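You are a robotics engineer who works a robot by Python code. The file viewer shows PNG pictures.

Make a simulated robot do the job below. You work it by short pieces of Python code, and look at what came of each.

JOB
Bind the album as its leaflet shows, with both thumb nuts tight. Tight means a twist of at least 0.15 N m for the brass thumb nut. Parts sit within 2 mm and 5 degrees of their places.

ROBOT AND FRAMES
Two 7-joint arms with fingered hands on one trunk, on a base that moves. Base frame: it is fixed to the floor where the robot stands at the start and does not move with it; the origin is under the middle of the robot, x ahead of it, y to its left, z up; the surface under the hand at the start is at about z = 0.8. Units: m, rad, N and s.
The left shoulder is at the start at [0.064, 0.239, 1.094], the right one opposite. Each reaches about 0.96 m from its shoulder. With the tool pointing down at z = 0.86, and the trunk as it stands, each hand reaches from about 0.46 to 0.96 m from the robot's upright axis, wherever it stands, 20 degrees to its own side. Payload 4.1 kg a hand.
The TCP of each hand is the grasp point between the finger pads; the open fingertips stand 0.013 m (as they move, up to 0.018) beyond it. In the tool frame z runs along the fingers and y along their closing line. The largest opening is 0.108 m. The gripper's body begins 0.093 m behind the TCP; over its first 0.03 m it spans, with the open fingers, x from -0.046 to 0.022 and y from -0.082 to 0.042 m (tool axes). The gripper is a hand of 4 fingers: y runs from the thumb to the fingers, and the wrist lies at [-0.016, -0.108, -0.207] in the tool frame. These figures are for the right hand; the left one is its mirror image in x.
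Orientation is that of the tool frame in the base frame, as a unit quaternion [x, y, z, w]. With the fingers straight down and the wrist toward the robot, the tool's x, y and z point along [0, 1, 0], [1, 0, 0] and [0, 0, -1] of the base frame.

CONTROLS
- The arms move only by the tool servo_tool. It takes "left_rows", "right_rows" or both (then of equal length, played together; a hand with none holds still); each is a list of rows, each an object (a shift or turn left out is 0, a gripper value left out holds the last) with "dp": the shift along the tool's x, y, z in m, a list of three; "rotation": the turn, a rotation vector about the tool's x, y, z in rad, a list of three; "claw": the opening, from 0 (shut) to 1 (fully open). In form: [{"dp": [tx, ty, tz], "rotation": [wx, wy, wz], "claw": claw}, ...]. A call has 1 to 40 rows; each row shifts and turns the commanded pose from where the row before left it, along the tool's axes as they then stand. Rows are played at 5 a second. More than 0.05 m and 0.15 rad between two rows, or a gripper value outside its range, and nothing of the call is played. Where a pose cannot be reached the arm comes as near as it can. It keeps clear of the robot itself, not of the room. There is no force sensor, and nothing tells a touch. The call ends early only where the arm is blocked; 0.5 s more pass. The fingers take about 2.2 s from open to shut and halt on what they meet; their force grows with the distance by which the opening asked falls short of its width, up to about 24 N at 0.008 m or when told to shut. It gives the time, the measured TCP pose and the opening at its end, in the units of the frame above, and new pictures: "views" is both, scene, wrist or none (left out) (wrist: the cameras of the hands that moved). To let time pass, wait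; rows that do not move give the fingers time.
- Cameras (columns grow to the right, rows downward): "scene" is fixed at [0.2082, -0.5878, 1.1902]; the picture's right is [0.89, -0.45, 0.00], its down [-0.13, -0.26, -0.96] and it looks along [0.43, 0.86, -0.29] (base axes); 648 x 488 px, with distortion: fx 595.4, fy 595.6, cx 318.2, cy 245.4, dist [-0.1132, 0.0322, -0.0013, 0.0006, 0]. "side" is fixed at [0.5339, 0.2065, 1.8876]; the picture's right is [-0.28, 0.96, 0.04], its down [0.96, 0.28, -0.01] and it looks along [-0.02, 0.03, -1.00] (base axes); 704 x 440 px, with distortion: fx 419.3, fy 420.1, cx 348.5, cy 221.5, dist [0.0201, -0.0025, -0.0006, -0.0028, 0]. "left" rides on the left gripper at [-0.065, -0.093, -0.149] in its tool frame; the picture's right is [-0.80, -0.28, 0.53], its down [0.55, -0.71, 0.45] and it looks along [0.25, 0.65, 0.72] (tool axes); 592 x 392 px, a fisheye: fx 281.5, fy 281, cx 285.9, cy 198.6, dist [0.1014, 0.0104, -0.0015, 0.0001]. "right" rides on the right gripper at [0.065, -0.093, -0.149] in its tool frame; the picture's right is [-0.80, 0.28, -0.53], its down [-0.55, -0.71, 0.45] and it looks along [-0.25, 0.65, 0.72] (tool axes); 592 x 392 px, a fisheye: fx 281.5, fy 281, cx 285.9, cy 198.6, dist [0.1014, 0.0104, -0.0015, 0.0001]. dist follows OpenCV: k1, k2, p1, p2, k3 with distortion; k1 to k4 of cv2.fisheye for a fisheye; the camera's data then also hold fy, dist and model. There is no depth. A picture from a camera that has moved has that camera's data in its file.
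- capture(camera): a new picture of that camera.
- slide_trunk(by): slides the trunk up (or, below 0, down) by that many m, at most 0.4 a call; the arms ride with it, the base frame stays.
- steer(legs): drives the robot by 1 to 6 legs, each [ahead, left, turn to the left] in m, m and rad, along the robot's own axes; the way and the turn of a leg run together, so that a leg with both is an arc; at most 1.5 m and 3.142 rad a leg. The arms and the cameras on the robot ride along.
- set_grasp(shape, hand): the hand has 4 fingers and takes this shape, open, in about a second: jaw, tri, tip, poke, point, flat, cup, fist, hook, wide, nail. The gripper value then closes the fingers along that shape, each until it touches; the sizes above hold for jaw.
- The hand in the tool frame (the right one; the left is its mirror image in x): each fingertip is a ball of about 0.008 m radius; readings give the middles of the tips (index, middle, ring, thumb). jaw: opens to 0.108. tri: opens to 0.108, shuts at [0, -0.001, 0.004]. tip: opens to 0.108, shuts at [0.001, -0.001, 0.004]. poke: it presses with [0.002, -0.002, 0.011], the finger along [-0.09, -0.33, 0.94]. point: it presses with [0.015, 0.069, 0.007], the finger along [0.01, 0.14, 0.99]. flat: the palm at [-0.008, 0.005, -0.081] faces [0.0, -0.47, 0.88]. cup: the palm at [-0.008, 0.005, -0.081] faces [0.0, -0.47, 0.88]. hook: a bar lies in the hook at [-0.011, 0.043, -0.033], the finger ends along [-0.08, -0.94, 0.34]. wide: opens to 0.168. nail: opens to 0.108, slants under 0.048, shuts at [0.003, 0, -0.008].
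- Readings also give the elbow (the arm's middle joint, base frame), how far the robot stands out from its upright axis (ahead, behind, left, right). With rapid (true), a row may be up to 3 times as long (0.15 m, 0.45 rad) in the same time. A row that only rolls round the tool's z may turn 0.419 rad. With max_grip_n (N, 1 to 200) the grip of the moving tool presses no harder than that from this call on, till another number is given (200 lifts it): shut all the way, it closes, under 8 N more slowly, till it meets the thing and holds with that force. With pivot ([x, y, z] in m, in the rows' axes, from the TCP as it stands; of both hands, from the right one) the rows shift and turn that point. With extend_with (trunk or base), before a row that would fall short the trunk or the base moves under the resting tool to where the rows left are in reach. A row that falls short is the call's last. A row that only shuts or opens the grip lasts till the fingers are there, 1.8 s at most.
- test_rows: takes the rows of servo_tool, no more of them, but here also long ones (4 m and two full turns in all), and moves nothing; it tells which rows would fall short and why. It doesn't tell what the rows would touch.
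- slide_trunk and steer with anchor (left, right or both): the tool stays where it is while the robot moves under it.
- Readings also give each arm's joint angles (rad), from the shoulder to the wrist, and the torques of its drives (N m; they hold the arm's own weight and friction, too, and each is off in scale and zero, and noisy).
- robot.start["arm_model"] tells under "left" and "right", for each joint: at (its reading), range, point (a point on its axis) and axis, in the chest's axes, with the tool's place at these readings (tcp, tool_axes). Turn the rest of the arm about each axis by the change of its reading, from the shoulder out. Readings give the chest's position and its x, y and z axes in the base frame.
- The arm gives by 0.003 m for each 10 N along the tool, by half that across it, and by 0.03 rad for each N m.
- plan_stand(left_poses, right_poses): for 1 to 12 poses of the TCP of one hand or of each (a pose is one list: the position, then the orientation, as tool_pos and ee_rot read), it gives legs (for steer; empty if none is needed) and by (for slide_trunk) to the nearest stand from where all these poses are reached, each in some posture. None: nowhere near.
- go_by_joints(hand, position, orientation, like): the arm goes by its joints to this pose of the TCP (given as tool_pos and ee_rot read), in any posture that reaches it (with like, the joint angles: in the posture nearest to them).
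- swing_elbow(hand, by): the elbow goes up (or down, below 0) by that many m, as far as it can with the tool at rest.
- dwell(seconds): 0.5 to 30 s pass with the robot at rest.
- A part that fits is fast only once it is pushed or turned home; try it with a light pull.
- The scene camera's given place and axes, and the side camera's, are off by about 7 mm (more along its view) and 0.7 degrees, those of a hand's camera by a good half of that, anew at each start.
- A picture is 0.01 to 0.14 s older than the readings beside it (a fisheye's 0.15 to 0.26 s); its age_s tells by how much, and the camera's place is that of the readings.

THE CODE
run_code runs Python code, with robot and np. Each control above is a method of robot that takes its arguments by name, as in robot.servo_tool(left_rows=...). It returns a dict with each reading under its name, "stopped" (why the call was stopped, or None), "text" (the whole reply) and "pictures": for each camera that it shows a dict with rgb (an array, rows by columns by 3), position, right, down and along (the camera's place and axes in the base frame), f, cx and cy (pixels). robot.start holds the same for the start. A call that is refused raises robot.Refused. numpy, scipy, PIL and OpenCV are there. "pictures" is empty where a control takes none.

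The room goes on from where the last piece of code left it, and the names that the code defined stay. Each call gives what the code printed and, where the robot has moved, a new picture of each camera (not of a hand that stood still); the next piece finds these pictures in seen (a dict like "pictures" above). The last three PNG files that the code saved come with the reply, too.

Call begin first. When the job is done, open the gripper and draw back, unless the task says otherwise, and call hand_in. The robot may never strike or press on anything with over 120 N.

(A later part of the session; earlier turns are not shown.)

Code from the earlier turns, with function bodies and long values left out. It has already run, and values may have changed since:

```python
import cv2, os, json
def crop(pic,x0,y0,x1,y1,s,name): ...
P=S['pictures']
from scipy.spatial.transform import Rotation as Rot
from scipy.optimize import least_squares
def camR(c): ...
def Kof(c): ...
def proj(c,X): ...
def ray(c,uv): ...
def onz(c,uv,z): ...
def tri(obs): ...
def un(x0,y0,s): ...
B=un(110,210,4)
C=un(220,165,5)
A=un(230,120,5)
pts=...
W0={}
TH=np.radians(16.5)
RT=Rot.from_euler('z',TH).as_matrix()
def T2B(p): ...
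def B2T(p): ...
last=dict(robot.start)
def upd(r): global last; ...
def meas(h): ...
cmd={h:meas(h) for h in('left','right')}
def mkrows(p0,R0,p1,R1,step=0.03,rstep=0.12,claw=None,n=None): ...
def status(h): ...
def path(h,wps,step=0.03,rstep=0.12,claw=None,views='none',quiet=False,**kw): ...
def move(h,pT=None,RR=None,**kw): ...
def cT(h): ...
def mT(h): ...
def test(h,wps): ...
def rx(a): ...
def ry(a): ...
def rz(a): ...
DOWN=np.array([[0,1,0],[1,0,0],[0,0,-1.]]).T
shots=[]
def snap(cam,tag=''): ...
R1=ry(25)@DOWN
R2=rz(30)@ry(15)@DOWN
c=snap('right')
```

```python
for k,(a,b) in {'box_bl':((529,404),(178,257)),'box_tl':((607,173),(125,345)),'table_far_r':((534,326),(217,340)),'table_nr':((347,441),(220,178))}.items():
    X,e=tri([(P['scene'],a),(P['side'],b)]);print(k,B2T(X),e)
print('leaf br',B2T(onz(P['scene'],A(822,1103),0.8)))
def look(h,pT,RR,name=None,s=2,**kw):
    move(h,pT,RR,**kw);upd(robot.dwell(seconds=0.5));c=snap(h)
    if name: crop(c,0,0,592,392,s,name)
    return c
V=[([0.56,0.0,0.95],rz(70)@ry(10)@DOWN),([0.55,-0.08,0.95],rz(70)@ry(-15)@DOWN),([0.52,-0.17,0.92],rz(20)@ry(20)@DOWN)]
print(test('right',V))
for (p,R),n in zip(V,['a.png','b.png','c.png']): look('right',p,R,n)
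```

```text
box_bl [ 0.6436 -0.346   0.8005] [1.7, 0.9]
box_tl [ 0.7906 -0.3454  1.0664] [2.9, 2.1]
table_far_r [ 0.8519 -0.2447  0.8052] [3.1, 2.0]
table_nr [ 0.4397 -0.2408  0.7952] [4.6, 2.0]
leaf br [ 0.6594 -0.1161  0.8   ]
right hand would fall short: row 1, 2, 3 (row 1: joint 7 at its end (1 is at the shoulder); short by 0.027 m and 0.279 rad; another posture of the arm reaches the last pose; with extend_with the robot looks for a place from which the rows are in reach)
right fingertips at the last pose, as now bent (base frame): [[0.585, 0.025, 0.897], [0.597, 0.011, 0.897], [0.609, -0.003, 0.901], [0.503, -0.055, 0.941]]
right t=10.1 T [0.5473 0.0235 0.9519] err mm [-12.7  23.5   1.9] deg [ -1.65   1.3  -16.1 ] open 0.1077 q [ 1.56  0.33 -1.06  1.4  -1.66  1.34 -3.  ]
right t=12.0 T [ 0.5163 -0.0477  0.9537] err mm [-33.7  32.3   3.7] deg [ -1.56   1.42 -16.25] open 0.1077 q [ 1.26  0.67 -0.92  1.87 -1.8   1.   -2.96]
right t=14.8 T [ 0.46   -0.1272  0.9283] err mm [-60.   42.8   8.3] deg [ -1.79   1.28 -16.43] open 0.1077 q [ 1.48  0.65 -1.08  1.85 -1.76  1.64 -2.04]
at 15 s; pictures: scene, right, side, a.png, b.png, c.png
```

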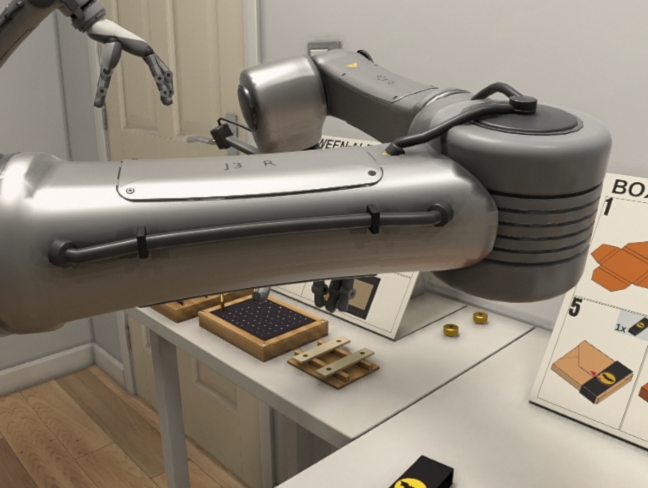

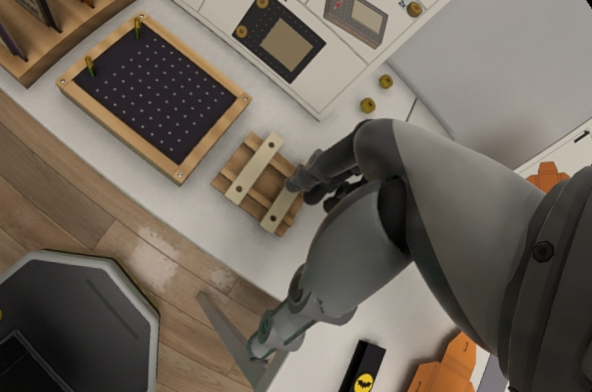

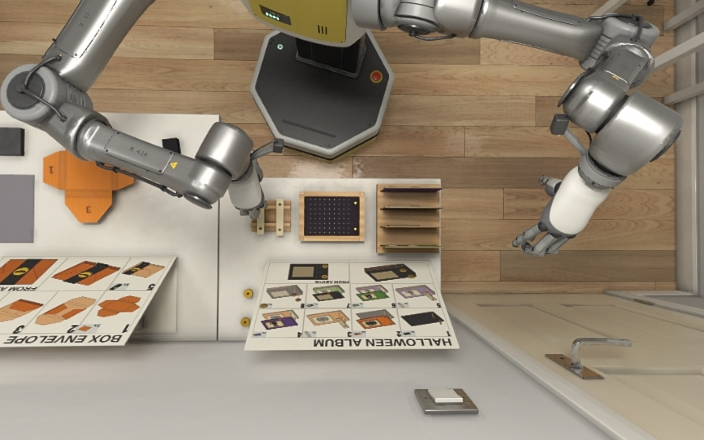

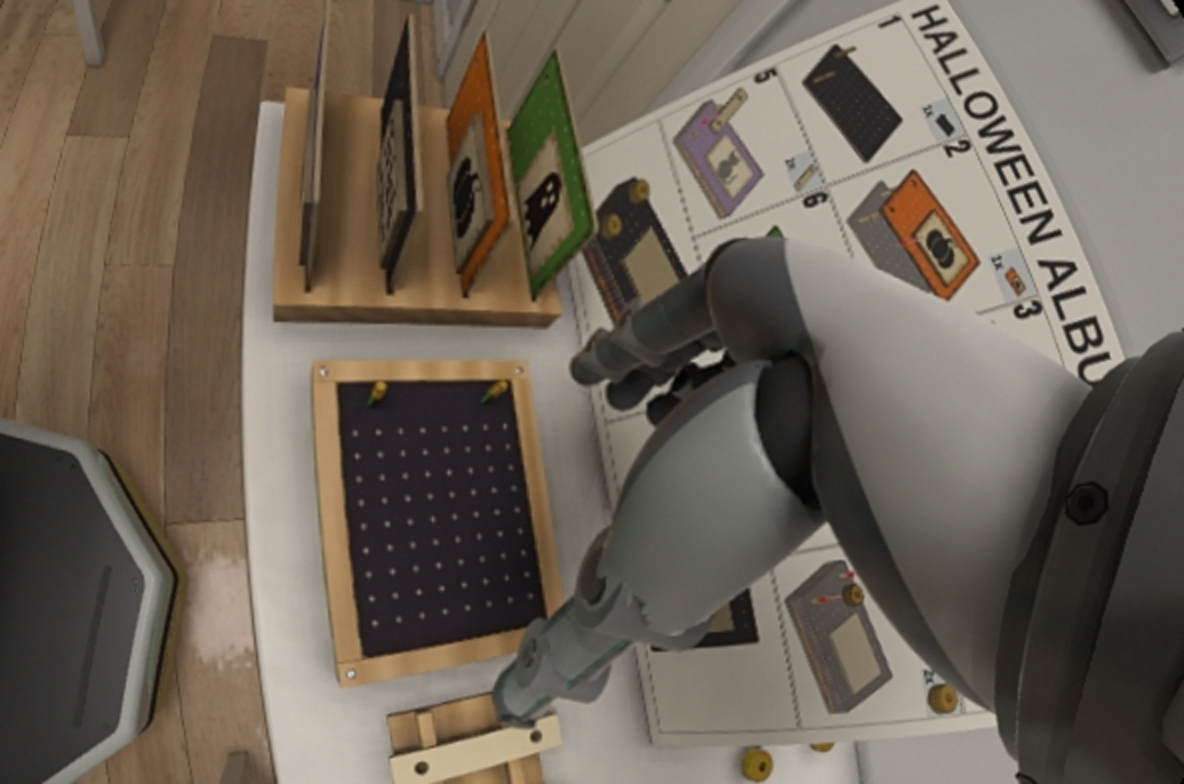

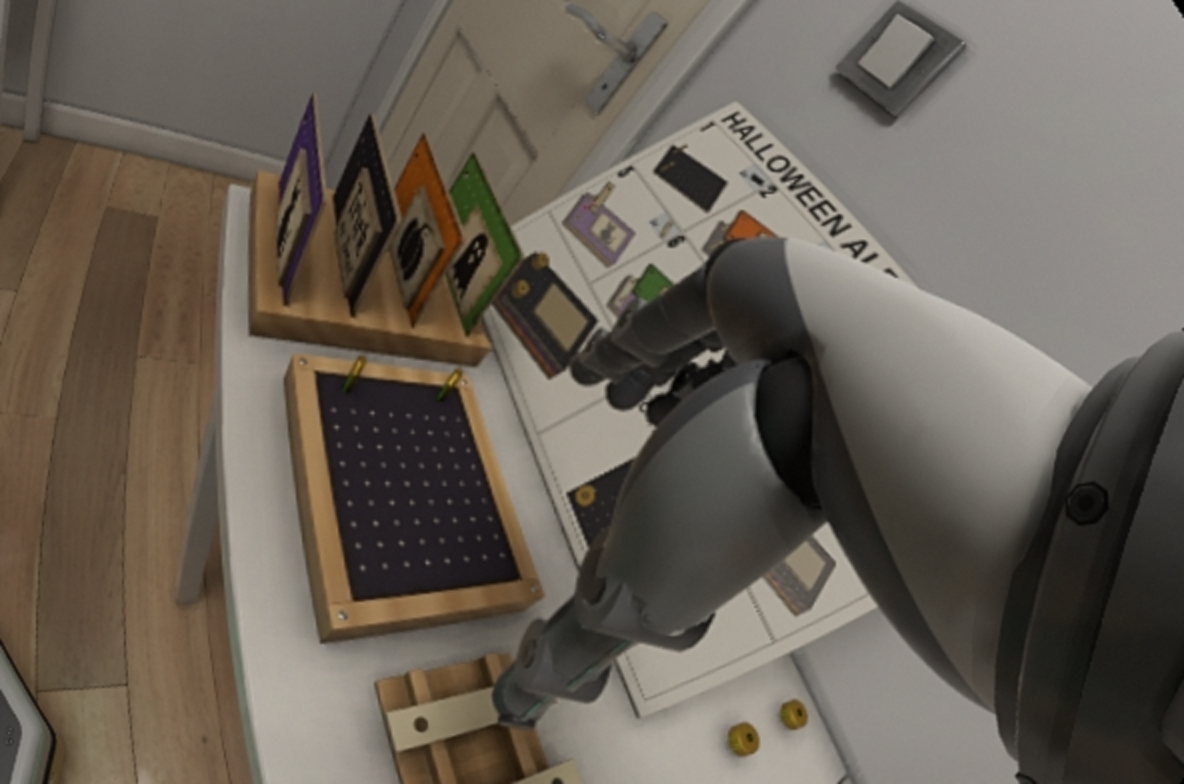

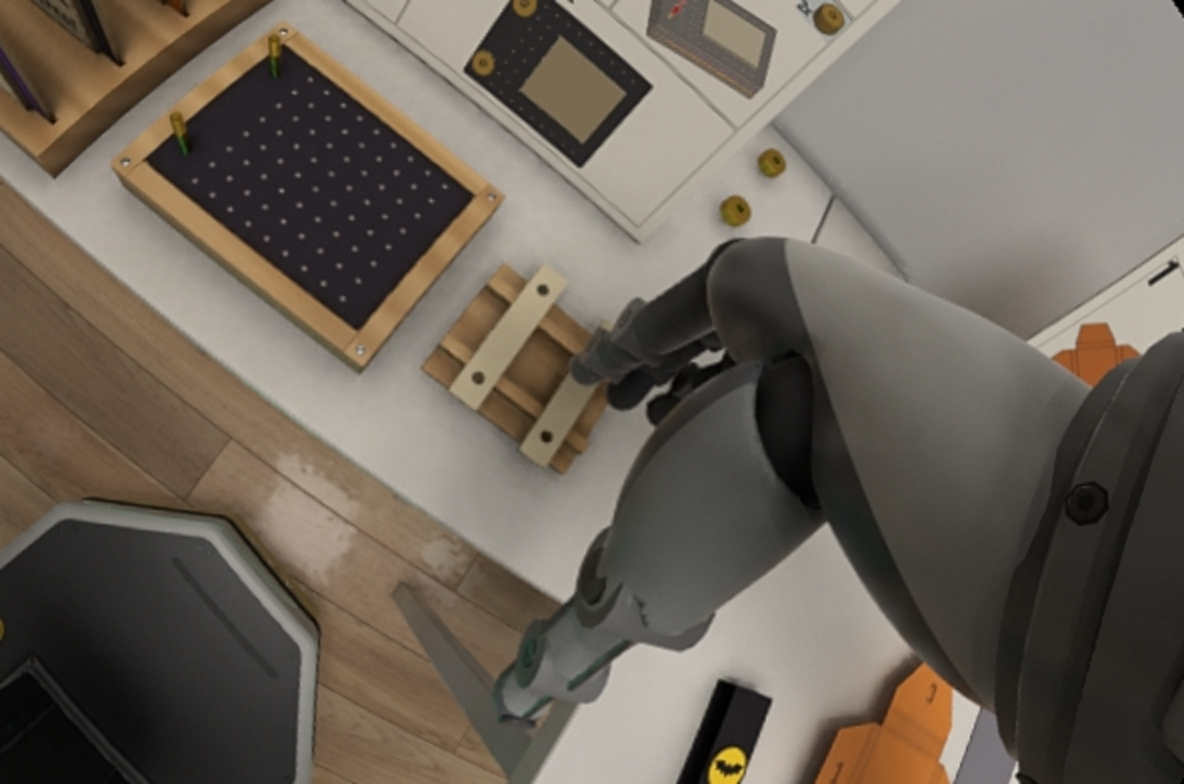

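```python
def sync(h): cmd[h]=meas(h)
def play(h,rows,views='none',check=True,**kw):
    r=None
    for i in range(0,len(rows),40):
        ch=rows[i:i+40]
        if check:
            t=robot.test_rows(**{h+'_rows':ch},**({'pivot':kw['pivot']} if 'pivot' in kw else {}))['text']
            if 'every row is in reach' not in t:
                print(t);raise RuntimeError('not in reach')
        r=upd(robot.servo_tool(**{h+'_rows':ch},views=views if i+40>=len(rows) else 'none',**kw))
        extra=[l for l in r['text'].split('\n') if not l.startswith(('time','left_','right_','trunk travel','robot x','stands out','chest'))]
        if extra: print('NOTE',extra)
        if r.get('stopped'):
            sync(h);status(h);raise RuntimeError('stopped')
    return r
def path(h,wps,step=0.03,rstep=0.12,claw=None,quiet=False,resync=True,tol=0.008,**kw):
    if resync: sync(h)
    p0,R0=cmd[h];rows=[]
    for pT,RR in wps:
        p1=T2B(pT) if pT is not None else p0;R1=RT@RR if RR is not None else R0
        rows+=mkrows(p0,R0,p1,R1,step,rstep,claw);p0,R0=p1,R1
    r=play(h,rows,**kw)
    cmd[h]=(p0,R0)
    p,R=meas(h)
    bad=np.linalg.norm(p-p0)>tol or Rot.from_matrix(R@R0.T).magnitude()>0.05
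    if not quiet or bad: status(h)
    if bad: sync(h);raise RuntimeError('off target')
    return r
def test(h,wps):
    p0,R0=meas(h);rows=[]
    for pT,RR in wps:
        p1=T2B(pT);R1=RT@RR
        rows+=mkrows(p0,R0,p1,R1,n=1);p0,R0=p1,R1
    return robot.test_rows(**{h+'_rows':rows})['text']
def fine(h,pT,RR,tol=0.0003,rtol=0.15,n=4,quiet=False):
    for i in range(n):
        p,R=mT(h)
        if np.linalg.norm(p-pT)<tol and np.degrees(Rot.from_matrix(R@RR.T).magnitude())<rtol: break
        move(h,pT,RR,quiet=True,step=0.01)
    cmd[h]=(T2B(pT),RT@RR)
    if not quiet: print('fine',i,end=' ');status(h)
AM=robot.start['arm_model']
def fk(h,q,chest=None):
    m=AM[h];R=np.eye(3);t=np.zeros(3);pts=[];axs=[]
    for i in range(7):
        a=np.array(m['axis'][i],float);a/=np.linalg.norm(a);p=np.array(m['point'][i])
        pts.append(R@p+t);axs.append(R@a)
        Ri=Rot.from_rotvec(a*(q[i]-m['at'][i])).as_matrix()
        t=R@(p-Ri@p)+t;R=R@Ri
    p=R@np.array(m['tcp'])+t;Rt=R@np.array(m['tool_axes']).T
    cp=np.array(last['chest position']) if chest is None else chest;CR=np.array(last['chest axes']).T
    f=lambda x:B2T(cp+CR@x)
    return f(p),RT.T@CR@Rt,np.array([f(x) for x in pts]),np.array([B2T(CR@a) for a in axs])
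def ik(h,pT,RR,q0,w=0.01,chest=None):
    lo,hi=np.array(AM[h]['range']).T
    def f(q):
        p,R,_,_=fk(h,q,chest);return np.r_[(p-pT)*5,Rot.from_matrix(R@RR.T).as_rotvec(),w*(q-q0)]
    s=least_squares(f,np.clip(q0,lo+.03,hi-.03),bounds=(lo+.02,hi-.02));return s.x,np.linalg.norm(s.fun[:6])
def iks(h,pT,RR,n=25,chest=None):
    lo,hi=np.array(AM[h]['range']).T;rng=np.random.default_rng(0);out=[]
    for i in range(n):
        q0=lo+(hi-lo)*rng.random(7)
        q,e=ik(h,pT,RR,q0,1e-4,chest)
        if e<0.003: out.append(q)
    return out
sync('right');sync('left')
for h in('left','right'):
    p,R,pts,ax=fk(h,last[h+'_joint angles']);print(h,p-mT(h)[0],np.degrees(Rot.from_matrix(R@mT(h)[1].T).as_rotvec()));print(pts)
print(last['text'])
V=[([0.66,-0.22,0.95],rz(20)@ry(20)@DOWN)]
print(test('right',V))
```

```text
left [-0.0036 -0.001   0.0036] [ 0.1622 -0.1615  0.1261]
[[0.1139 0.1392 1.0896]
 [0.1288 0.2112 1.0905]
 [0.1513 0.3238 1.0894]
 [0.2252 0.5826 1.1096]
 [0.2916 0.5407 1.1869]
 [0.4373 0.4486 1.3447]
 [0.4692 0.4392 1.3009]]
right [-0.0037 -0.0008  0.0021] [ 0.0501 -0.3186  0.1447]
[[ 0.0198 -0.1786  1.0896]
 [ 0.0214 -0.2497  1.1084]
 [ 0.1125 -0.3195  1.1106]
 [ 0.3442 -0.4577  1.1213]
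 [ 0.4105 -0.372   1.1413]
 [ 0.4315 -0.1401  1.1628]
 [ 0.4465 -0.1405  1.1098]]
taken
every row is in reach
right fingertips at the last pose, as now bent (base frame): [[0.735, 0.017, 0.924], [0.747, 0.003, 0.924], [0.759, -0.011, 0.927], [0.653, -0.064, 0.968]]
at 15 s; pictures: scene, side
```

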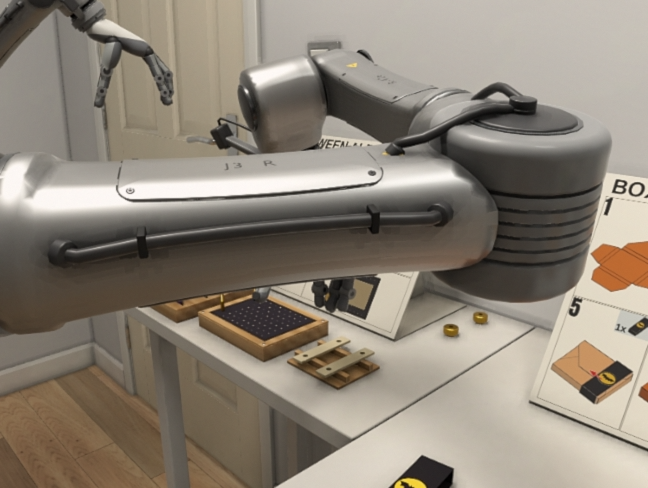

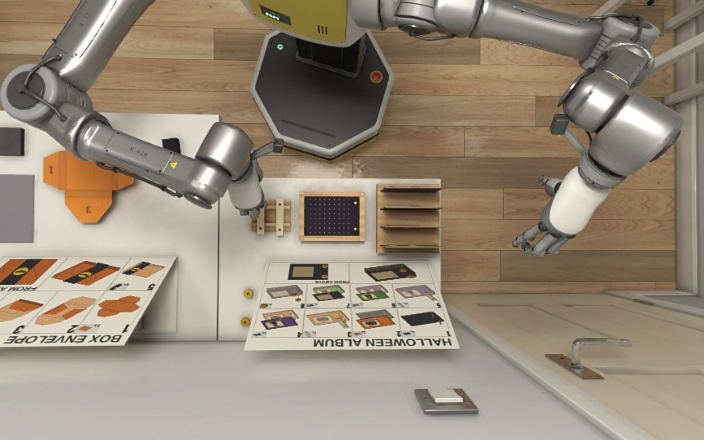

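```python
look('right',[0.66,-0.22,0.95],rz(20)@ry(20)@DOWN,'a.png')
look('right',[0.56,-0.14,0.93],rz(0)@ry(30)@DOWN)
look('right',[0.55,0.0,0.95],rz(-35)@ry(15)@DOWN,'b.png')
look('right',[0.50,0.05,0.97],rz(-30)@ry(-10)@DOWN,'c.png')
```

```text
NOTE ["right joints allow a turn about the tool's z of: [1.92, 0.0]"]
right t=17.4 T [ 0.6615 -0.2198  0.9488] err mm [ 1.5  0.2 -1.2] deg [ 0.29  0.15 -0.16] open 0.1077 q [ 1.57  0.6  -1.17  1.05 -1.59  1.41 -3.  ]
NOTE ["right joints allow a turn about the tool's z of: [1.745, -0.524]"]
right t=19.2 T [ 0.5583 -0.1399  0.9316] err mm [-1.7  0.1  1.6] deg [-0.23  0.01  0.23] open 0.1077 q [ 1.59  0.58 -1.24  1.36 -1.57  1.56 -2.33]
NOTE ["right joints allow a turn about the tool's z of: [1.396, -1.396]"]
right t=22.0 T [0.5488 0.0021 0.9501] err mm [-1.2  2.1  0.1] deg [ 0.19 -0.2  -0.08] open 0.1077 q [ 1.81  0.31 -1.3   1.4  -1.72  1.65 -1.37]
NOTE ["right joints allow a turn about the tool's z of: [1.222, -1.571]"]
right t=24.4 T [0.4999 0.0528 0.9699] err mm [-0.1  2.8 -0.1] deg [-0.02  0.13  0.36] open 0.1077 q [ 2.06  0.15 -1.42  1.62 -1.88  1.73 -1.05]
at 25 s; pictures: scene, right, side, a.png, b.png, c.png
```

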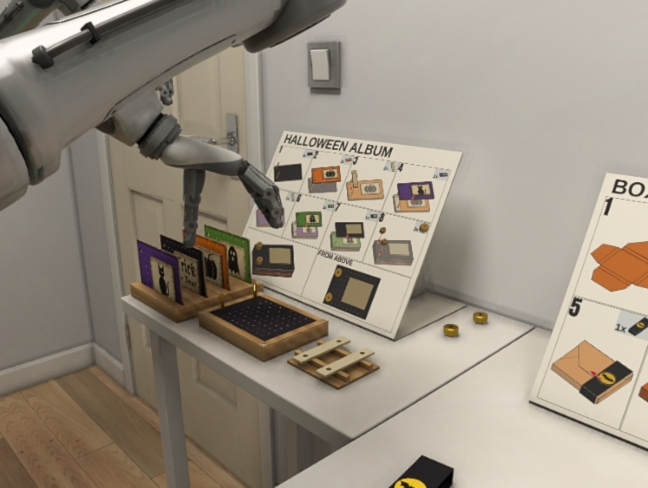

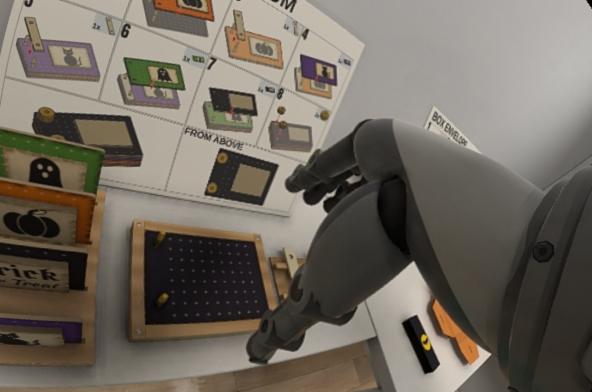

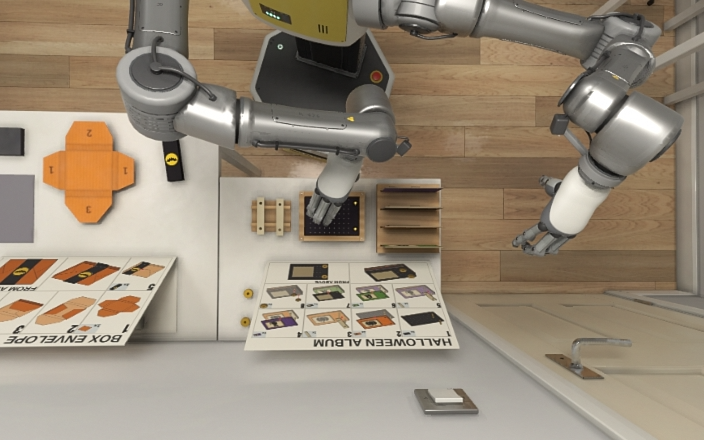

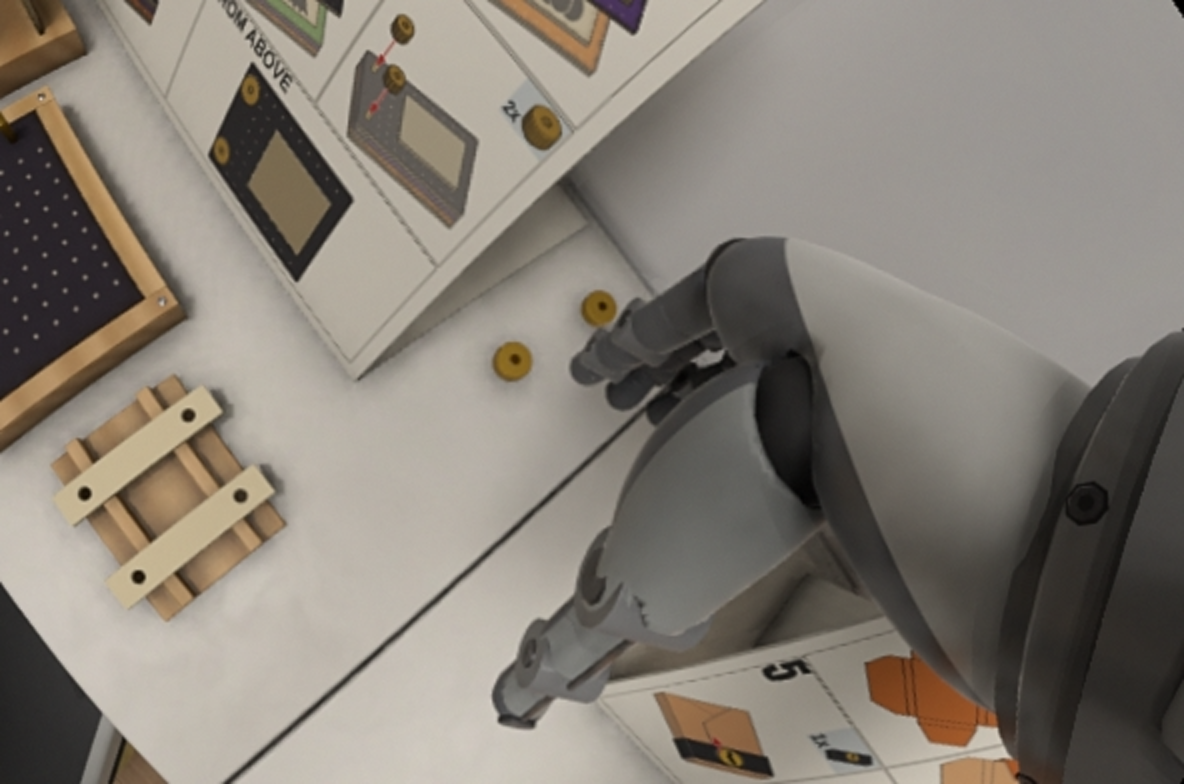

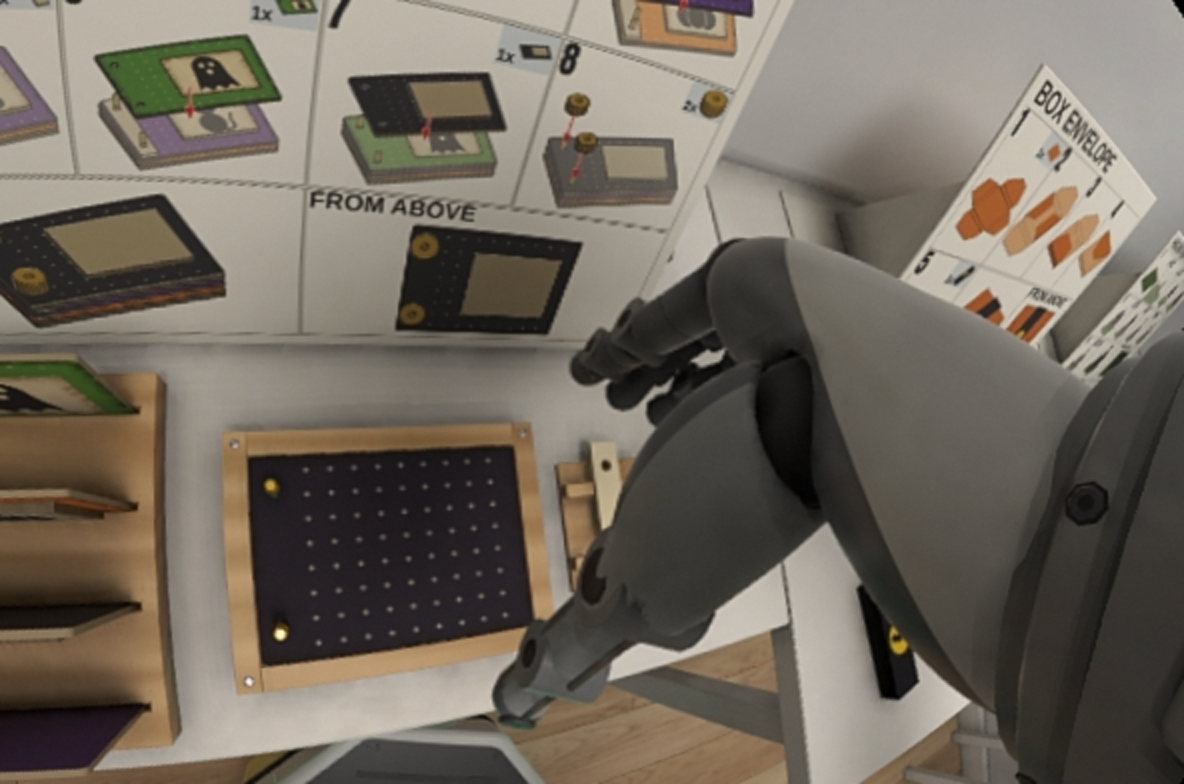

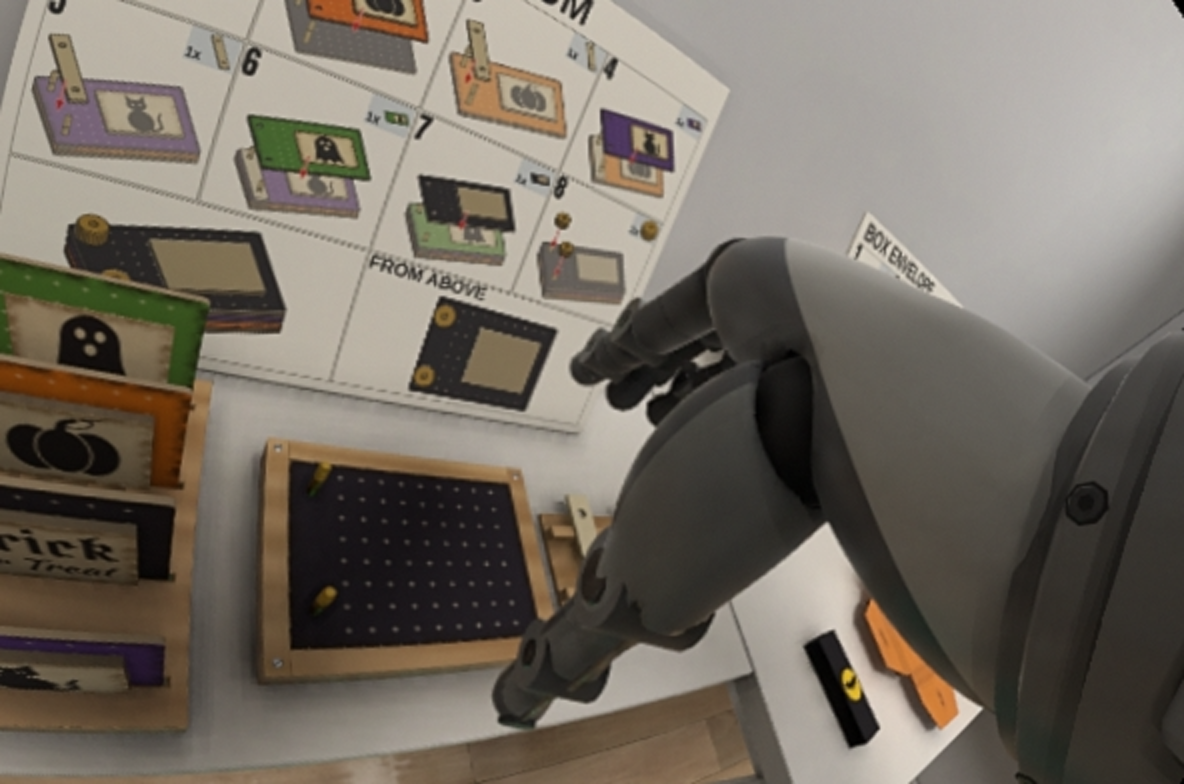

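```python
def play(h,rows,views='none',check=True,**kw):
    r=None
    for i in range(0,len(rows),40):
        ch=rows[i:i+40]
        if check:
            t=robot.test_rows(**{h+'_rows':ch},**({'pivot':kw['pivot']} if 'pivot' in kw else {}))['text']
            if 'every row is in reach' not in t:
                print(t);raise RuntimeError('not in reach')
        r=upd(robot.servo_tool(**{h+'_rows':ch},views=views if i+40>=len(rows) else 'none',**kw))
        extra=[l for l in r['text'].split('\n') if not l.startswith(('time','left_','right_','trunk travel','robot x','stands out','chest')) and 'joints allow a turn' not in l]
        if extra: print('NOTE',extra)
        if r.get('stopped'):
            sync(h);status(h);raise RuntimeError('stopped')
    return r
move('right',[0.52,-0.24,1.0],rz(-10)@DOWN)
snap('scene');snap('side')
V=[([0.52,0.25,1.03],DOWN),([0.52,0.20,0.99],rz(-35)@ry(10)@DOWN),([0.53,0.10,0.96],rz(0)@ry(20)@DOWN),([0.55,0.06,0.96],rz(35)@ry(10)@DOWN)]
print(test('left',V))
for (p,R),n in zip(V,[None,'a.png','b.png','c.png']): look('left',p,R,n)
```

```text
right t=28.0 T [ 0.5198 -0.2441  0.9995] err mm [-0.2 -4.1 -0.5] deg [-0.11 -0.47 -0.01] open 0.1077 q [ 1.8   1.05 -1.42  1.97 -1.83  1.27 -1.86]
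left hand would fall short: row 1, 2, 4 (row 1: joint 4 at its end (1 is at the shoulder); short by 0.04 m and 0.07 rad; another posture of the arm reaches the last pose; with extend_with the robot looks for a place from which the rows are in reach)
left fingertips at the last pose, as now bent (base frame): [[0.554, 0.255, 0.946], [0.54, 0.268, 0.946], [0.526, 0.279, 0.95], [0.467, 0.171, 0.969]]
left hand would fall short: row 6, 7 (row 6: joint 4 at its end (1 is at the shoulder); short by 0.013 m and 0.017 rad; another posture of the arm reaches the last pose; with extend_with the robot looks for a place from which the rows are in reach)
left fingertips at the last pose, as now bent (base frame): [[0.488, 0.396, 1.027], [0.484, 0.415, 1.027], [0.479, 0.432, 1.031], [0.367, 0.376, 1.029]]
Traceback (most recent call last):
  File "code5", line 6, in look
    move(h,pT,RR,**kw);upd(robot.dwell(seconds=0.5));c=snap(h)
    ~~~~^^^^^^^^^^^^^^
  File "code3", line 43, in move
    def move(h,pT=None,RR=None,**kw): return path(h,[(pT,RR)],**kw)
                                             ~~~~^^^^^^^^^^^^^^^^^^
  File "code6", line 23, in path
    r=play(h,rows,**kw)
  File "code8", line 9, in play
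    print(t);raise RuntimeError('not in reach')
             ^^^^^^^^^^^^^^^^^^^^^^^^^^^^^^^^^^
RuntimeError: not in reach
at 28 s; pictures: scene, right, side
```

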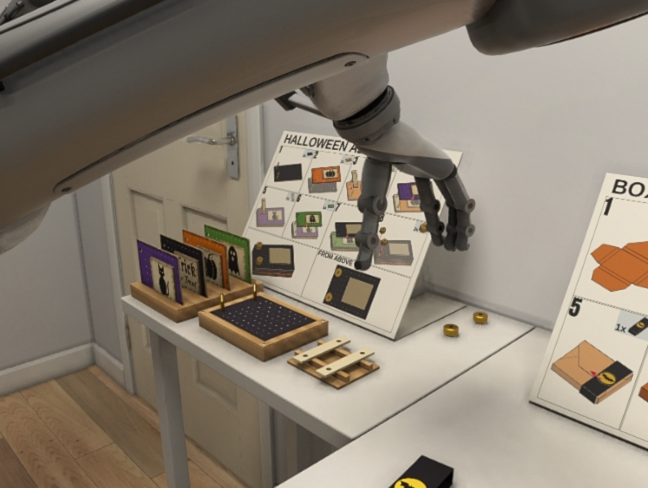

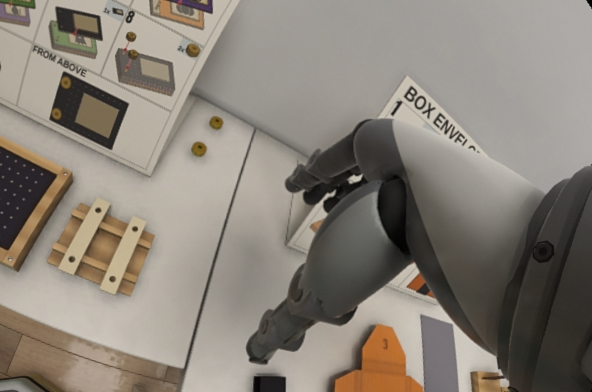

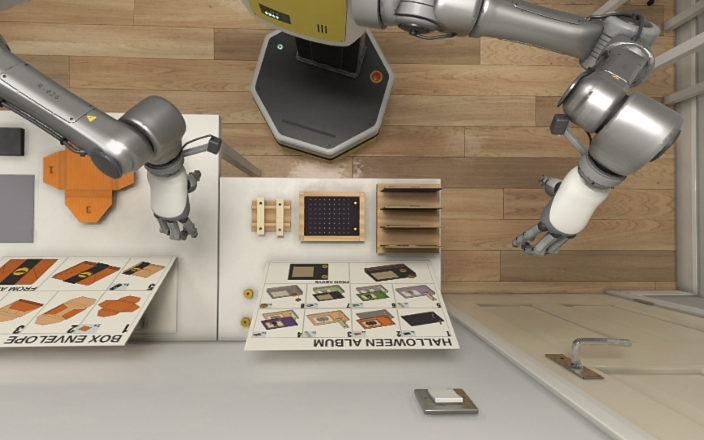

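```python
def frame(y,z):
    y=np.array(y,float);z=np.array(z,float);y/=np.linalg.norm(y);z/=np.linalg.norm(z);return np.array([np.cross(y,z),y,z]).T
def fastfk(h,q):
    m=AM[h];R=np.eye(3);t=np.zeros(3);pts=[];axs=[]
    for i in range(7):
        a=AX[h][i];p=PT[h][i];d=q[i]-m['at'][i]
        pts.append(R@p+t);axs.append(R@a)
        K=KK[h][i];Ri=np.eye(3)+np.sin(d)*K+(1-np.cos(d))*K@K
        t=R@(p-Ri@p)+t;R=R@Ri
    return R@np.array(m['tcp'])+t,R@np.array(m['tool_axes']).T,np.array(pts),np.array(axs)
AX={h:[np.array(a)/np.linalg.norm(a) for a in AM[h]['axis']] for h in AM};PT={h:np.array(AM[h]['point']) for h in AM}
KK={h:[np.array([[0,-a[2],a[1]],[a[2],0,-a[0]],[-a[1],a[0],0]]) for a in AX[h]] for h in AM}
def dls(h,p,R,q0,it=80):
    lo,hi=np.array(AM[h]['range']).T;q=np.array(q0,float);mid=(lo+hi)/2;half=(hi-lo)/2
    for k in range(it):
        pp,RR,pts,ax=fastfk(h,q)
        e=np.r_[(p-pp)*4,cv2.Rodrigues(R@RR.T)[0].ravel()]
        J=np.vstack([np.cross(ax,pp-pts).T*4,ax.T]);Ji=J.T@np.linalg.inv(J@J.T+1e-3*np.eye(6))
        g=-((q-mid)/half)**5*0.15*(k<it-10)
        dq=Ji@e+(np.eye(7)-Ji@J)@g;dq*=min(1,0.3/np.abs(dq).max());q=np.clip(q+dq,lo,hi)
    return q,np.linalg.norm(e),np.min(np.minimum(q-lo,hi-q))
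def chain(h,poses,q0,stand,verbose=True):
    bu,bv,hd,cz=stand;Rb=rz(hd);q=q0;out=[]
    for nm,p,R in poses:
        pc=Rb.T@(np.array(p)-np.array([bu,bv,cz]));q,e,m=dls(h,pc,Rb.T@R,q)
        el=Rb@fastfk(h,q)[2][3]+np.array([bu,bv,cz])
        out.append((nm,round(e,3),round(m,2)))
        if verbose: print('  ',h,nm,'err %.3f margin %.2f'%(e,m),np.round(q,2),'elbow',np.round(el,2))
    return out
LS=frame([1,0,0],[0,-np.cos(.26),-np.sin(.26)])
LF=ry(90)@LS
print(LF)
LP=[('pre',[0.55,0.36,0.95],LS),('purple',[0.475,0.295,0.865],LS),('green',[0.613,0.295,0.865],LS),('up',[0.55,0.295,1.0],LS),('mid',[0.54,0.2,1.0],ry(45)@LS),('hand',[0.54,0.11,0.98],LF),('look',[0.53,0.2,0.96],rz(-40)@ry(10)@DOWN)]
RP=[('hand',[0.54,0.03,0.98],DOWN),('place',[0.54,0.03,0.83],DOWN),('sp',[0.54,-0.137,0.82],rz(-90)@DOWN),('sp_pl',[0.54,0.10,0.83],rz(-90)@DOWN),('nut',[0.806,-0.174,0.81],rz(0)@DOWN),('turn0',[0.508,0.10,0.85],rz(40)@DOWN),('turn1',[0.508,0.10,0.85],rz(-20)@DOWN),('turn2',[0.508,0.10,0.85],rz(-80)@DOWN),('turn3',[0.508,0.10,0.85],rz(-120)@DOWN)]
for stand in[(0,0,-16.5,1.09),(0,0,-16.5,1.28),(-0.05,0,0,1.25)]:
    print(stand)
    chain('left',LP,last['left_joint angles'],stand);chain('right',RP,last['right_joint angles'],stand)
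```

```text
[[-0.9664  0.     -0.2571]
 [ 0.2571  0.     -0.9664]
 [-0.     -1.     -0.    ]]
(0, 0, -16.5, 1.09)
   left pre err 0.000 margin 0.47 [-0.24  0.74  0.88  2.04  1.89 -1.27  0.7 ] elbow [0.15 0.49 0.83]
   left purple err 0.000 margin 0.25 [-0.41  0.47  0.79  2.27  1.8  -1.21  0.6 ] elbow [0.05 0.43 0.78]
   left green err 0.000 margin 0.56 [-0.12  0.64  0.61  1.95  1.71 -1.14  0.6 ] elbow [0.18 0.45 0.8 ]
code9:21: RuntimeWarning: divide by zero encountered in scalar divide
  dq=Ji@e+(np.eye(7)-Ji@J)@g;dq*=min(1,0.3/np.abs(dq).max());q=np.clip(q+dq,lo,hi)
   left up err 0.000 margin 0.27 [-0.22  0.79  0.81  2.24  1.79 -1.15  0.94] elbow [0.16 0.5  0.84]
   left mid err 0.000 margin 0.21 [-0.22  1.24  0.54  2.3   1.9  -1.12  1.76] elbow [0.21 0.57 0.98]
   left hand err 0.000 margin 0.39 [ 0.32  1.42 -0.1   2.12  2.28 -1.2   2.23] elbow [0.32 0.54 1.05]
   left look err 0.000 margin 0.04 [ 0.44  1.69 -0.22  2.47  1.54 -1.2   0.64] elbow [0.3  0.55 1.15]
   right hand err 0.000 margin 0.78 [ 2.06  0.38 -1.55  1.6  -1.74  1.18 -1.67] elbow [ 0.36 -0.29  1.29]
   right place err 0.000 margin 0.63 [ 1.9   0.23 -1.7   1.61 -1.99  1.08 -1.44] elbow [ 0.39 -0.26  1.21]
   right sp err 0.000 margin 0.44 [ 1.89  0.24 -1.93  1.34 -1.42  1.57 -0.52] elbow [ 0.39 -0.27  1.21]
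   right sp_pl err 0.000 margin 0.04 [ 1.94 -0.36 -1.84  0.57 -1.28  1.8  -0.68] elbow [ 0.35 -0.06  1.13]
   right nut err 0.000 margin 0.26 [ 1.53  0.24 -1.53  0.53 -1.62  0.79 -2.74] elbow [ 0.4  -0.31  1.08]
   right turn0 err 0.000 margin 0.65 [ 1.89  0.25 -1.67  1.59 -1.85  0.69 -2.15] elbow [ 0.39 -0.27  1.21]
   right turn1 err 0.000 margin 0.39 [ 2.06 -0.01 -1.69  1.44 -1.76  1.28 -1.14] elbow [ 0.37 -0.16  1.23]
   right turn2 err 0.000 margin 0.15 [ 2.07 -0.26 -1.83  0.89 -1.23  1.68 -0.64] elbow [ 0.35 -0.08  1.19]
   right turn3 err 0.000 margin 0.02 [ 1.94 -0.38 -1.92  0.46 -0.95  1.95 -0.27] elbow [ 0.35 -0.06  1.13]
(0, 0, -16.5, 1.28)
   left pre err 0.000 margin 0.72 [-0.24  0.54  0.71  1.76  1.84 -1.28  0.24] elbow [0.12 0.43 0.97]
   left purple err 0.000 margin 0.66 [-0.38  0.33  0.62  1.85  1.79 -1.23  0.08] elbow [0.05 0.37 0.94]
   left green err 0.000 margin 0.81 [-0.07  0.46  0.55  1.54  1.72 -1.2   0.09] elbow [0.18 0.39 0.94]
   left up err 0.000 margin 0.49 [-0.27  0.51  0.64  2.02  1.73 -1.17  0.47] elbow [0.11 0.43 0.96]
   left mid err 0.000 margin 0.33 [-0.25  0.91  0.24  2.18  1.59 -1.1   1.46] elbow [0.17 0.52 1.05]
   left hand err 0.000 margin 0.51 [ 0.16  1.13 -0.27  2.    1.95 -1.18  2.02] elbow [0.3  0.51 1.12]
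   left look err 0.000 margin 0.10 [ 0.2   1.4  -0.54  2.42  0.92 -1.08  0.66] elbow [0.3  0.55 1.21]
   right hand err 0.000 margin 0.59 [ 1.83  0.19 -1.73  1.59 -2.07  1.08 -1.41] elbow [ 0.4  -0.26  1.37]
   right place err 0.000 margin 0.43 [ 1.57  0.03 -1.86  1.4  -2.32  1.01 -1.33] elbow [ 0.4  -0.24  1.26]
   right sp err 0.000 margin 0.47 [ 1.49  0.07 -1.91  1.06 -1.74  1.53 -0.5 ] elbow [ 0.39 -0.26  1.23]
   right sp_pl err 0.397 margin 0.00 [ 1.43 -0.4  -1.56  0.03 -2.03  1.68 -0.84] elbow [ 0.35 -0.09  1.18]
   right nut err 0.922 margin 0.00 [ 1.27 -0.15 -1.64  0.03 -1.19  0.62 -3.  ] elbow [ 0.36 -0.19  1.14]
   right turn0 err 0.000 margin 0.46 [ 1.56  0.06 -1.8   1.41 -2.24  0.63 -2.  ] elbow [ 0.4  -0.25  1.26]
   right turn1 err 0.000 margin 0.20 [ 1.65 -0.2  -1.82  1.23 -2.11  1.26 -1.07] elbow [ 0.38 -0.14  1.26]
   right turn2 err 0.178 margin 0.00 [ 1.53 -0.4  -1.74  0.56 -1.81  1.69 -0.67] elbow [ 0.35 -0.08  1.2 ]
   right turn3 err 0.647 margin 0.00 [ 1.46 -0.4  -1.33  0.03 -1.99  1.82 -0.47] elbow [ 0.35 -0.09  1.2 ]
(-0.05, 0, 0, 1.25)
   left pre err 0.000 margin 0.85 [ 0.17  0.66  0.24  1.59  1.8  -1.16  0.3 ] elbow [0.11 0.48 0.96]
   left purple err 0.000 margin 0.76 [-0.04  0.49  0.21  1.75  1.71 -1.1   0.21] elbow [0.03 0.42 0.92]
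   left green err 0.000 margin 0.86 [ 0.33  0.46  0.19  1.3   1.65 -1.15  0.11] elbow [0.18 0.4  0.94]
   left up err 0.000 margin 0.68 [ 0.16  0.62  0.2   1.84  1.64 -1.08  0.56] elbow [0.11 0.46 0.95]
   left mid err 0.000 margin 0.58 [ 0.38  0.89 -0.26  1.93  1.6  -1.13  1.5 ] elbow [0.17 0.52 1.04]
   left hand err 0.000 margin 0.70 [ 0.76  0.87 -0.69  1.66  1.97 -1.31  1.99] elbow [0.28 0.48 1.1 ]
   left look err 0.000 margin 0.39 [ 0.92  1.1  -1.03  2.13  1.1  -1.14  0.53] elbow [0.27 0.53 1.18]
   right hand err 0.000 margin 0.79 [ 1.76  0.54 -1.72  1.71 -2.07  1.16 -1.41] elbow [ 0.41 -0.27  1.36]
   right place err 0.000 margin 0.55 [ 1.54  0.38 -1.84  1.55 -2.31  1.07 -1.27] elbow [ 0.42 -0.24  1.25]
   right sp err 0.000 margin 0.48 [ 1.48  0.43 -1.91  1.24 -1.69  1.53 -0.42] elbow [ 0.42 -0.27  1.23]
   right sp_pl err 0.000 margin 0.20 [ 1.48 -0.2  -1.78  0.44 -1.65  1.71 -0.63] elbow [ 0.36 -0.04  1.17]
   right nut err 0.000 margin 0.11 [ 1.22  0.36 -1.48  0.3  -1.6   0.57 -2.89] elbow [ 0.4  -0.27  1.14]
   right turn0 err 0.000 margin 0.59 [ 1.5   0.42 -1.74  1.56 -2.28  0.71 -1.96] elbow [ 0.42 -0.26  1.24]
   right turn1 err 0.000 margin 0.52 [ 1.66  0.12 -1.87  1.39 -2.05  1.27 -0.98] elbow [ 0.41 -0.13  1.27]
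   right turn2 err 0.000 margin 0.31 [ 1.59 -0.09 -1.87  0.82 -1.56  1.64 -0.53] elbow [ 0.38 -0.07  1.22]
   right turn3 err 0.000 margin 0.16 [ 1.47 -0.21 -1.79  0.34 -1.38  1.84 -0.24] elbow [ 0.36 -0.04  1.17]
at 28 s; pictures: none, as the robot has not moved
```

```python
r=upd(robot.slide_trunk(by=0.08));
r=upd(robot.steer(legs=[[0,0,float(TH)]]));print(r['text'])
sync('left');sync('right');status('left');status('right')
NSHOT0=len(shots)
V=[([0.56,0.28,1.03],ry(10)@DOWN),([0.53,0.20,0.99],rz(-35)@ry(10)@DOWN),([0.53,0.10,0.96],rz(0)@ry(20)@DOWN),([0.55,0.06,0.96],rz(35)@ry(10)@DOWN)]
print(test('right',[([0.52,-0.26,1.05],rz(-10)@DOWN)]))
print(test('left',V))
```

```text
time: 31.0
left_tool_pos: [0.2361, 0.6309, 1.2153]
left_ee_rot: [0.6, 0.8, -0.001, 0.0]
left_opening: 0.1077
left_shape: jaw
left_fingertips: [[-0.0089, 0.0613, 0.0031], [0.0102, 0.0621, 0.0041], [0.0283, 0.0615, -0.0001], [0.0067, -0.0609, 0.0015]]
left_joint angles: [-0.288, 1.541, 1.08, 2.129, 1.693, -1.684, 0.485]
left_joint torques: [4.39, 26.42, 3.24, -0.93, -1.01, 0.32, -0.02]
left_elbow: [-0.1251, 0.6121, 1.1883]
right_tool_pos: [0.5701, 0.0759, 1.0809]
right_ee_rot: [0.554, 0.833, 0.002, 0.002]
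right_opening: 0.1077
right_shape: jaw
right_fingertips: [[0.0092, 0.0612, 0.0036], [-0.0094, 0.0619, 0.0033], [-0.0284, 0.0622, -0.0001], [-0.0066, -0.0606, 0.0019]]
right_joint angles: [1.813, 1.047, -1.431, 1.97, -1.82, 1.26, -1.857]
right_joint torques: [22.18, 5.07, 9.87, -3.53, 0.08, -0.07, 0.28]
right_elbow: [0.4926, -0.3104, 1.3433]
trunk travel left (down, up): [-0.679, 0.261]
robot x, y, heading: [0.0023, -0.0031, 0.287]
stands out: [0.652, 0.289, 0.694, 0.506]
chest position: [0.0039, 0.0011, 1.1724]
chest axes: [[0.9596, 0.2813, -0.0031], [-0.2813, 0.9596, -0.0009], [0.0027, 0.0018, 1.0]]
left t=31.0 T [0.4056 0.5379 1.2153] err mm [0. 0. 0.] deg [0. 0. 0.] open 0.1077 q [-0.29  1.54  1.08  2.13  1.69 -1.68  0.48]
right t=31.0 T [ 0.5682 -0.0891  1.0809] err mm [0. 0. 0.] deg [0. 0. 0.] open 0.1077 q [ 1.81  1.05 -1.43  1.97 -1.82  1.26 -1.86]
every row is in reach
right fingertips at the last pose, as now bent (base frame): [[0.631, -0.084, 1.046], [0.635, -0.103, 1.046], [0.637, -0.121, 1.05], [0.512, -0.114, 1.047]]
every row is in reach
left fingertips at the last pose, as now bent (base frame): [[0.554, 0.255, 0.946], [0.54, 0.268, 0.946], [0.526, 0.28, 0.95], [0.467, 0.171, 0.969]]
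at 31 s; pictures: scene, right, left, side
```

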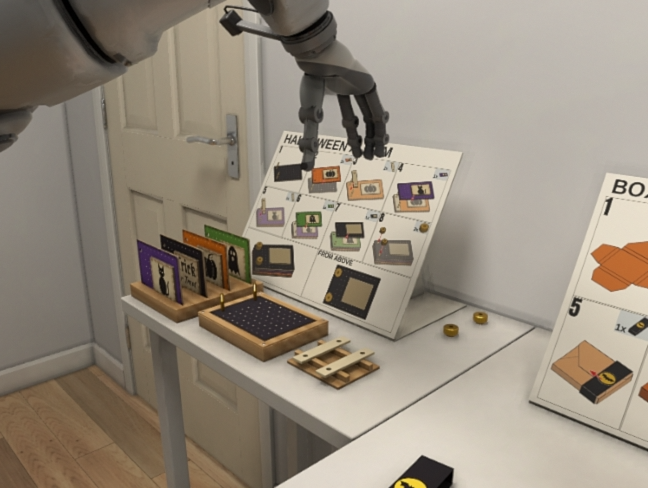

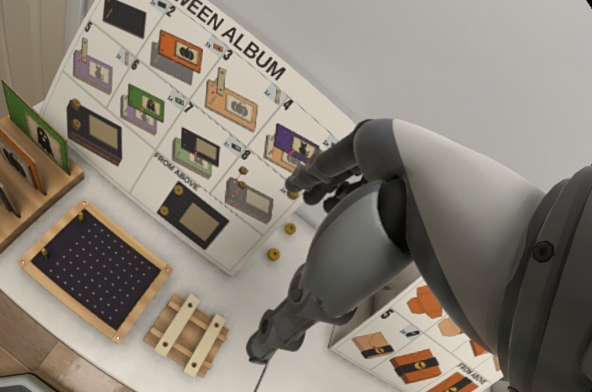

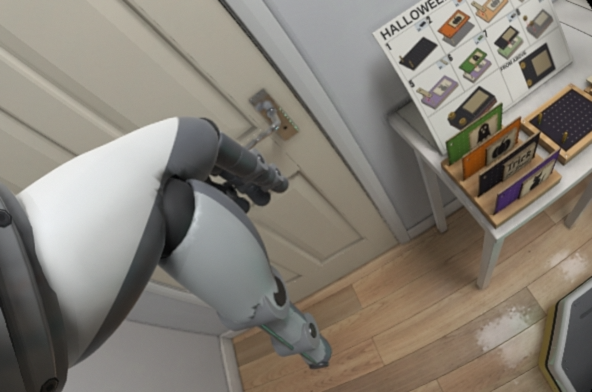

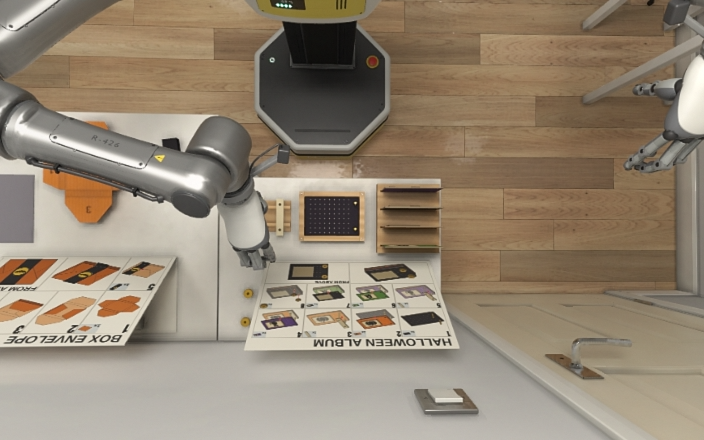

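```python
snap('right')
look('right',[0.54,0.02,0.93],rz(0)@ry(10)@DOWN)
look('right',[0.54,-0.06,0.92],rz(30)@ry(5)@DOWN)
move('right',[0.52,-0.28,1.05],rz(-10)@DOWN)
for (p,R),n in zip(V,[None,'a.png','b.png','c.png']): look('left',p,R,n)
```

```text
right t=32.8 T [0.5383 0.0213 0.9297] err mm [-1.7  1.3 -0.3] deg [-0.19  0.03  0.01] open 0.1077 q [ 1.66  0.63 -1.52  1.81 -1.93  1.32 -1.54]
right t=34.9 T [ 0.5412 -0.0602  0.9213] err mm [ 1.2 -0.2  1.3] deg [-0.04 -0.14  0.03] open 0.1077 q [ 1.58  0.94 -1.57  1.97 -1.98  0.93 -2.11]
right t=38.3 T [ 0.5241 -0.2802  1.0485] err mm [ 4.1 -0.2 -1.5] deg [-0.02  0.26  0.23] open 0.1077 q [ 1.72  1.53 -1.51  2.19 -1.86  1.22 -1.86]
left t=41.9 T [0.5583 0.2778 1.0329] err mm [-1.7 -2.2  2.9] deg [ 0.13 -0.02 -0.02] open 0.1077 q [-0.79  2.47  0.72  2.22  1.43 -0.74  1.32]
left t=43.9 T [0.5283 0.2003 0.9889] err mm [-1.7  0.3 -1.1] deg [ 0.26  0.   -0.31] open 0.1077 q [-0.9   2.56  0.77  2.27  1.4  -0.48  0.89]
left hand would fall short: row 2, 3, 4, 5, 6 (row 2: joint 1, 2 at its end (1 is at the shoulder); short by 0.008 m and 0.035 rad; another posture of the arm reaches the last pose; with extend_with the robot looks for a place from which the rows are in reach)
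left fingertips at the last pose, as now bent (base frame): [[0.536, 0.254, 0.936], [0.532, 0.272, 0.936], [0.528, 0.29, 0.939], [0.423, 0.237, 0.979]]
Traceback (most recent call last):
  File "code5", line 6, in look
    move(h,pT,RR,**kw);upd(robot.dwell(seconds=0.5));c=snap(h)
    ~~~~^^^^^^^^^^^^^^
  File "code3", line 43, in move
    def move(h,pT=None,RR=None,**kw): return path(h,[(pT,RR)],**kw)
                                             ~~~~^^^^^^^^^^^^^^^^^^
  File "code6", line 23, in path
    r=play(h,rows,**kw)
  File "code8", line 9, in play
    print(t);raise RuntimeError('not in reach')
             ^^^^^^^^^^^^^^^^^^^^^^^^^^^^^^^^^^
RuntimeError: not in reach
at 44 s; pictures: scene, right, left, side, a.png
```

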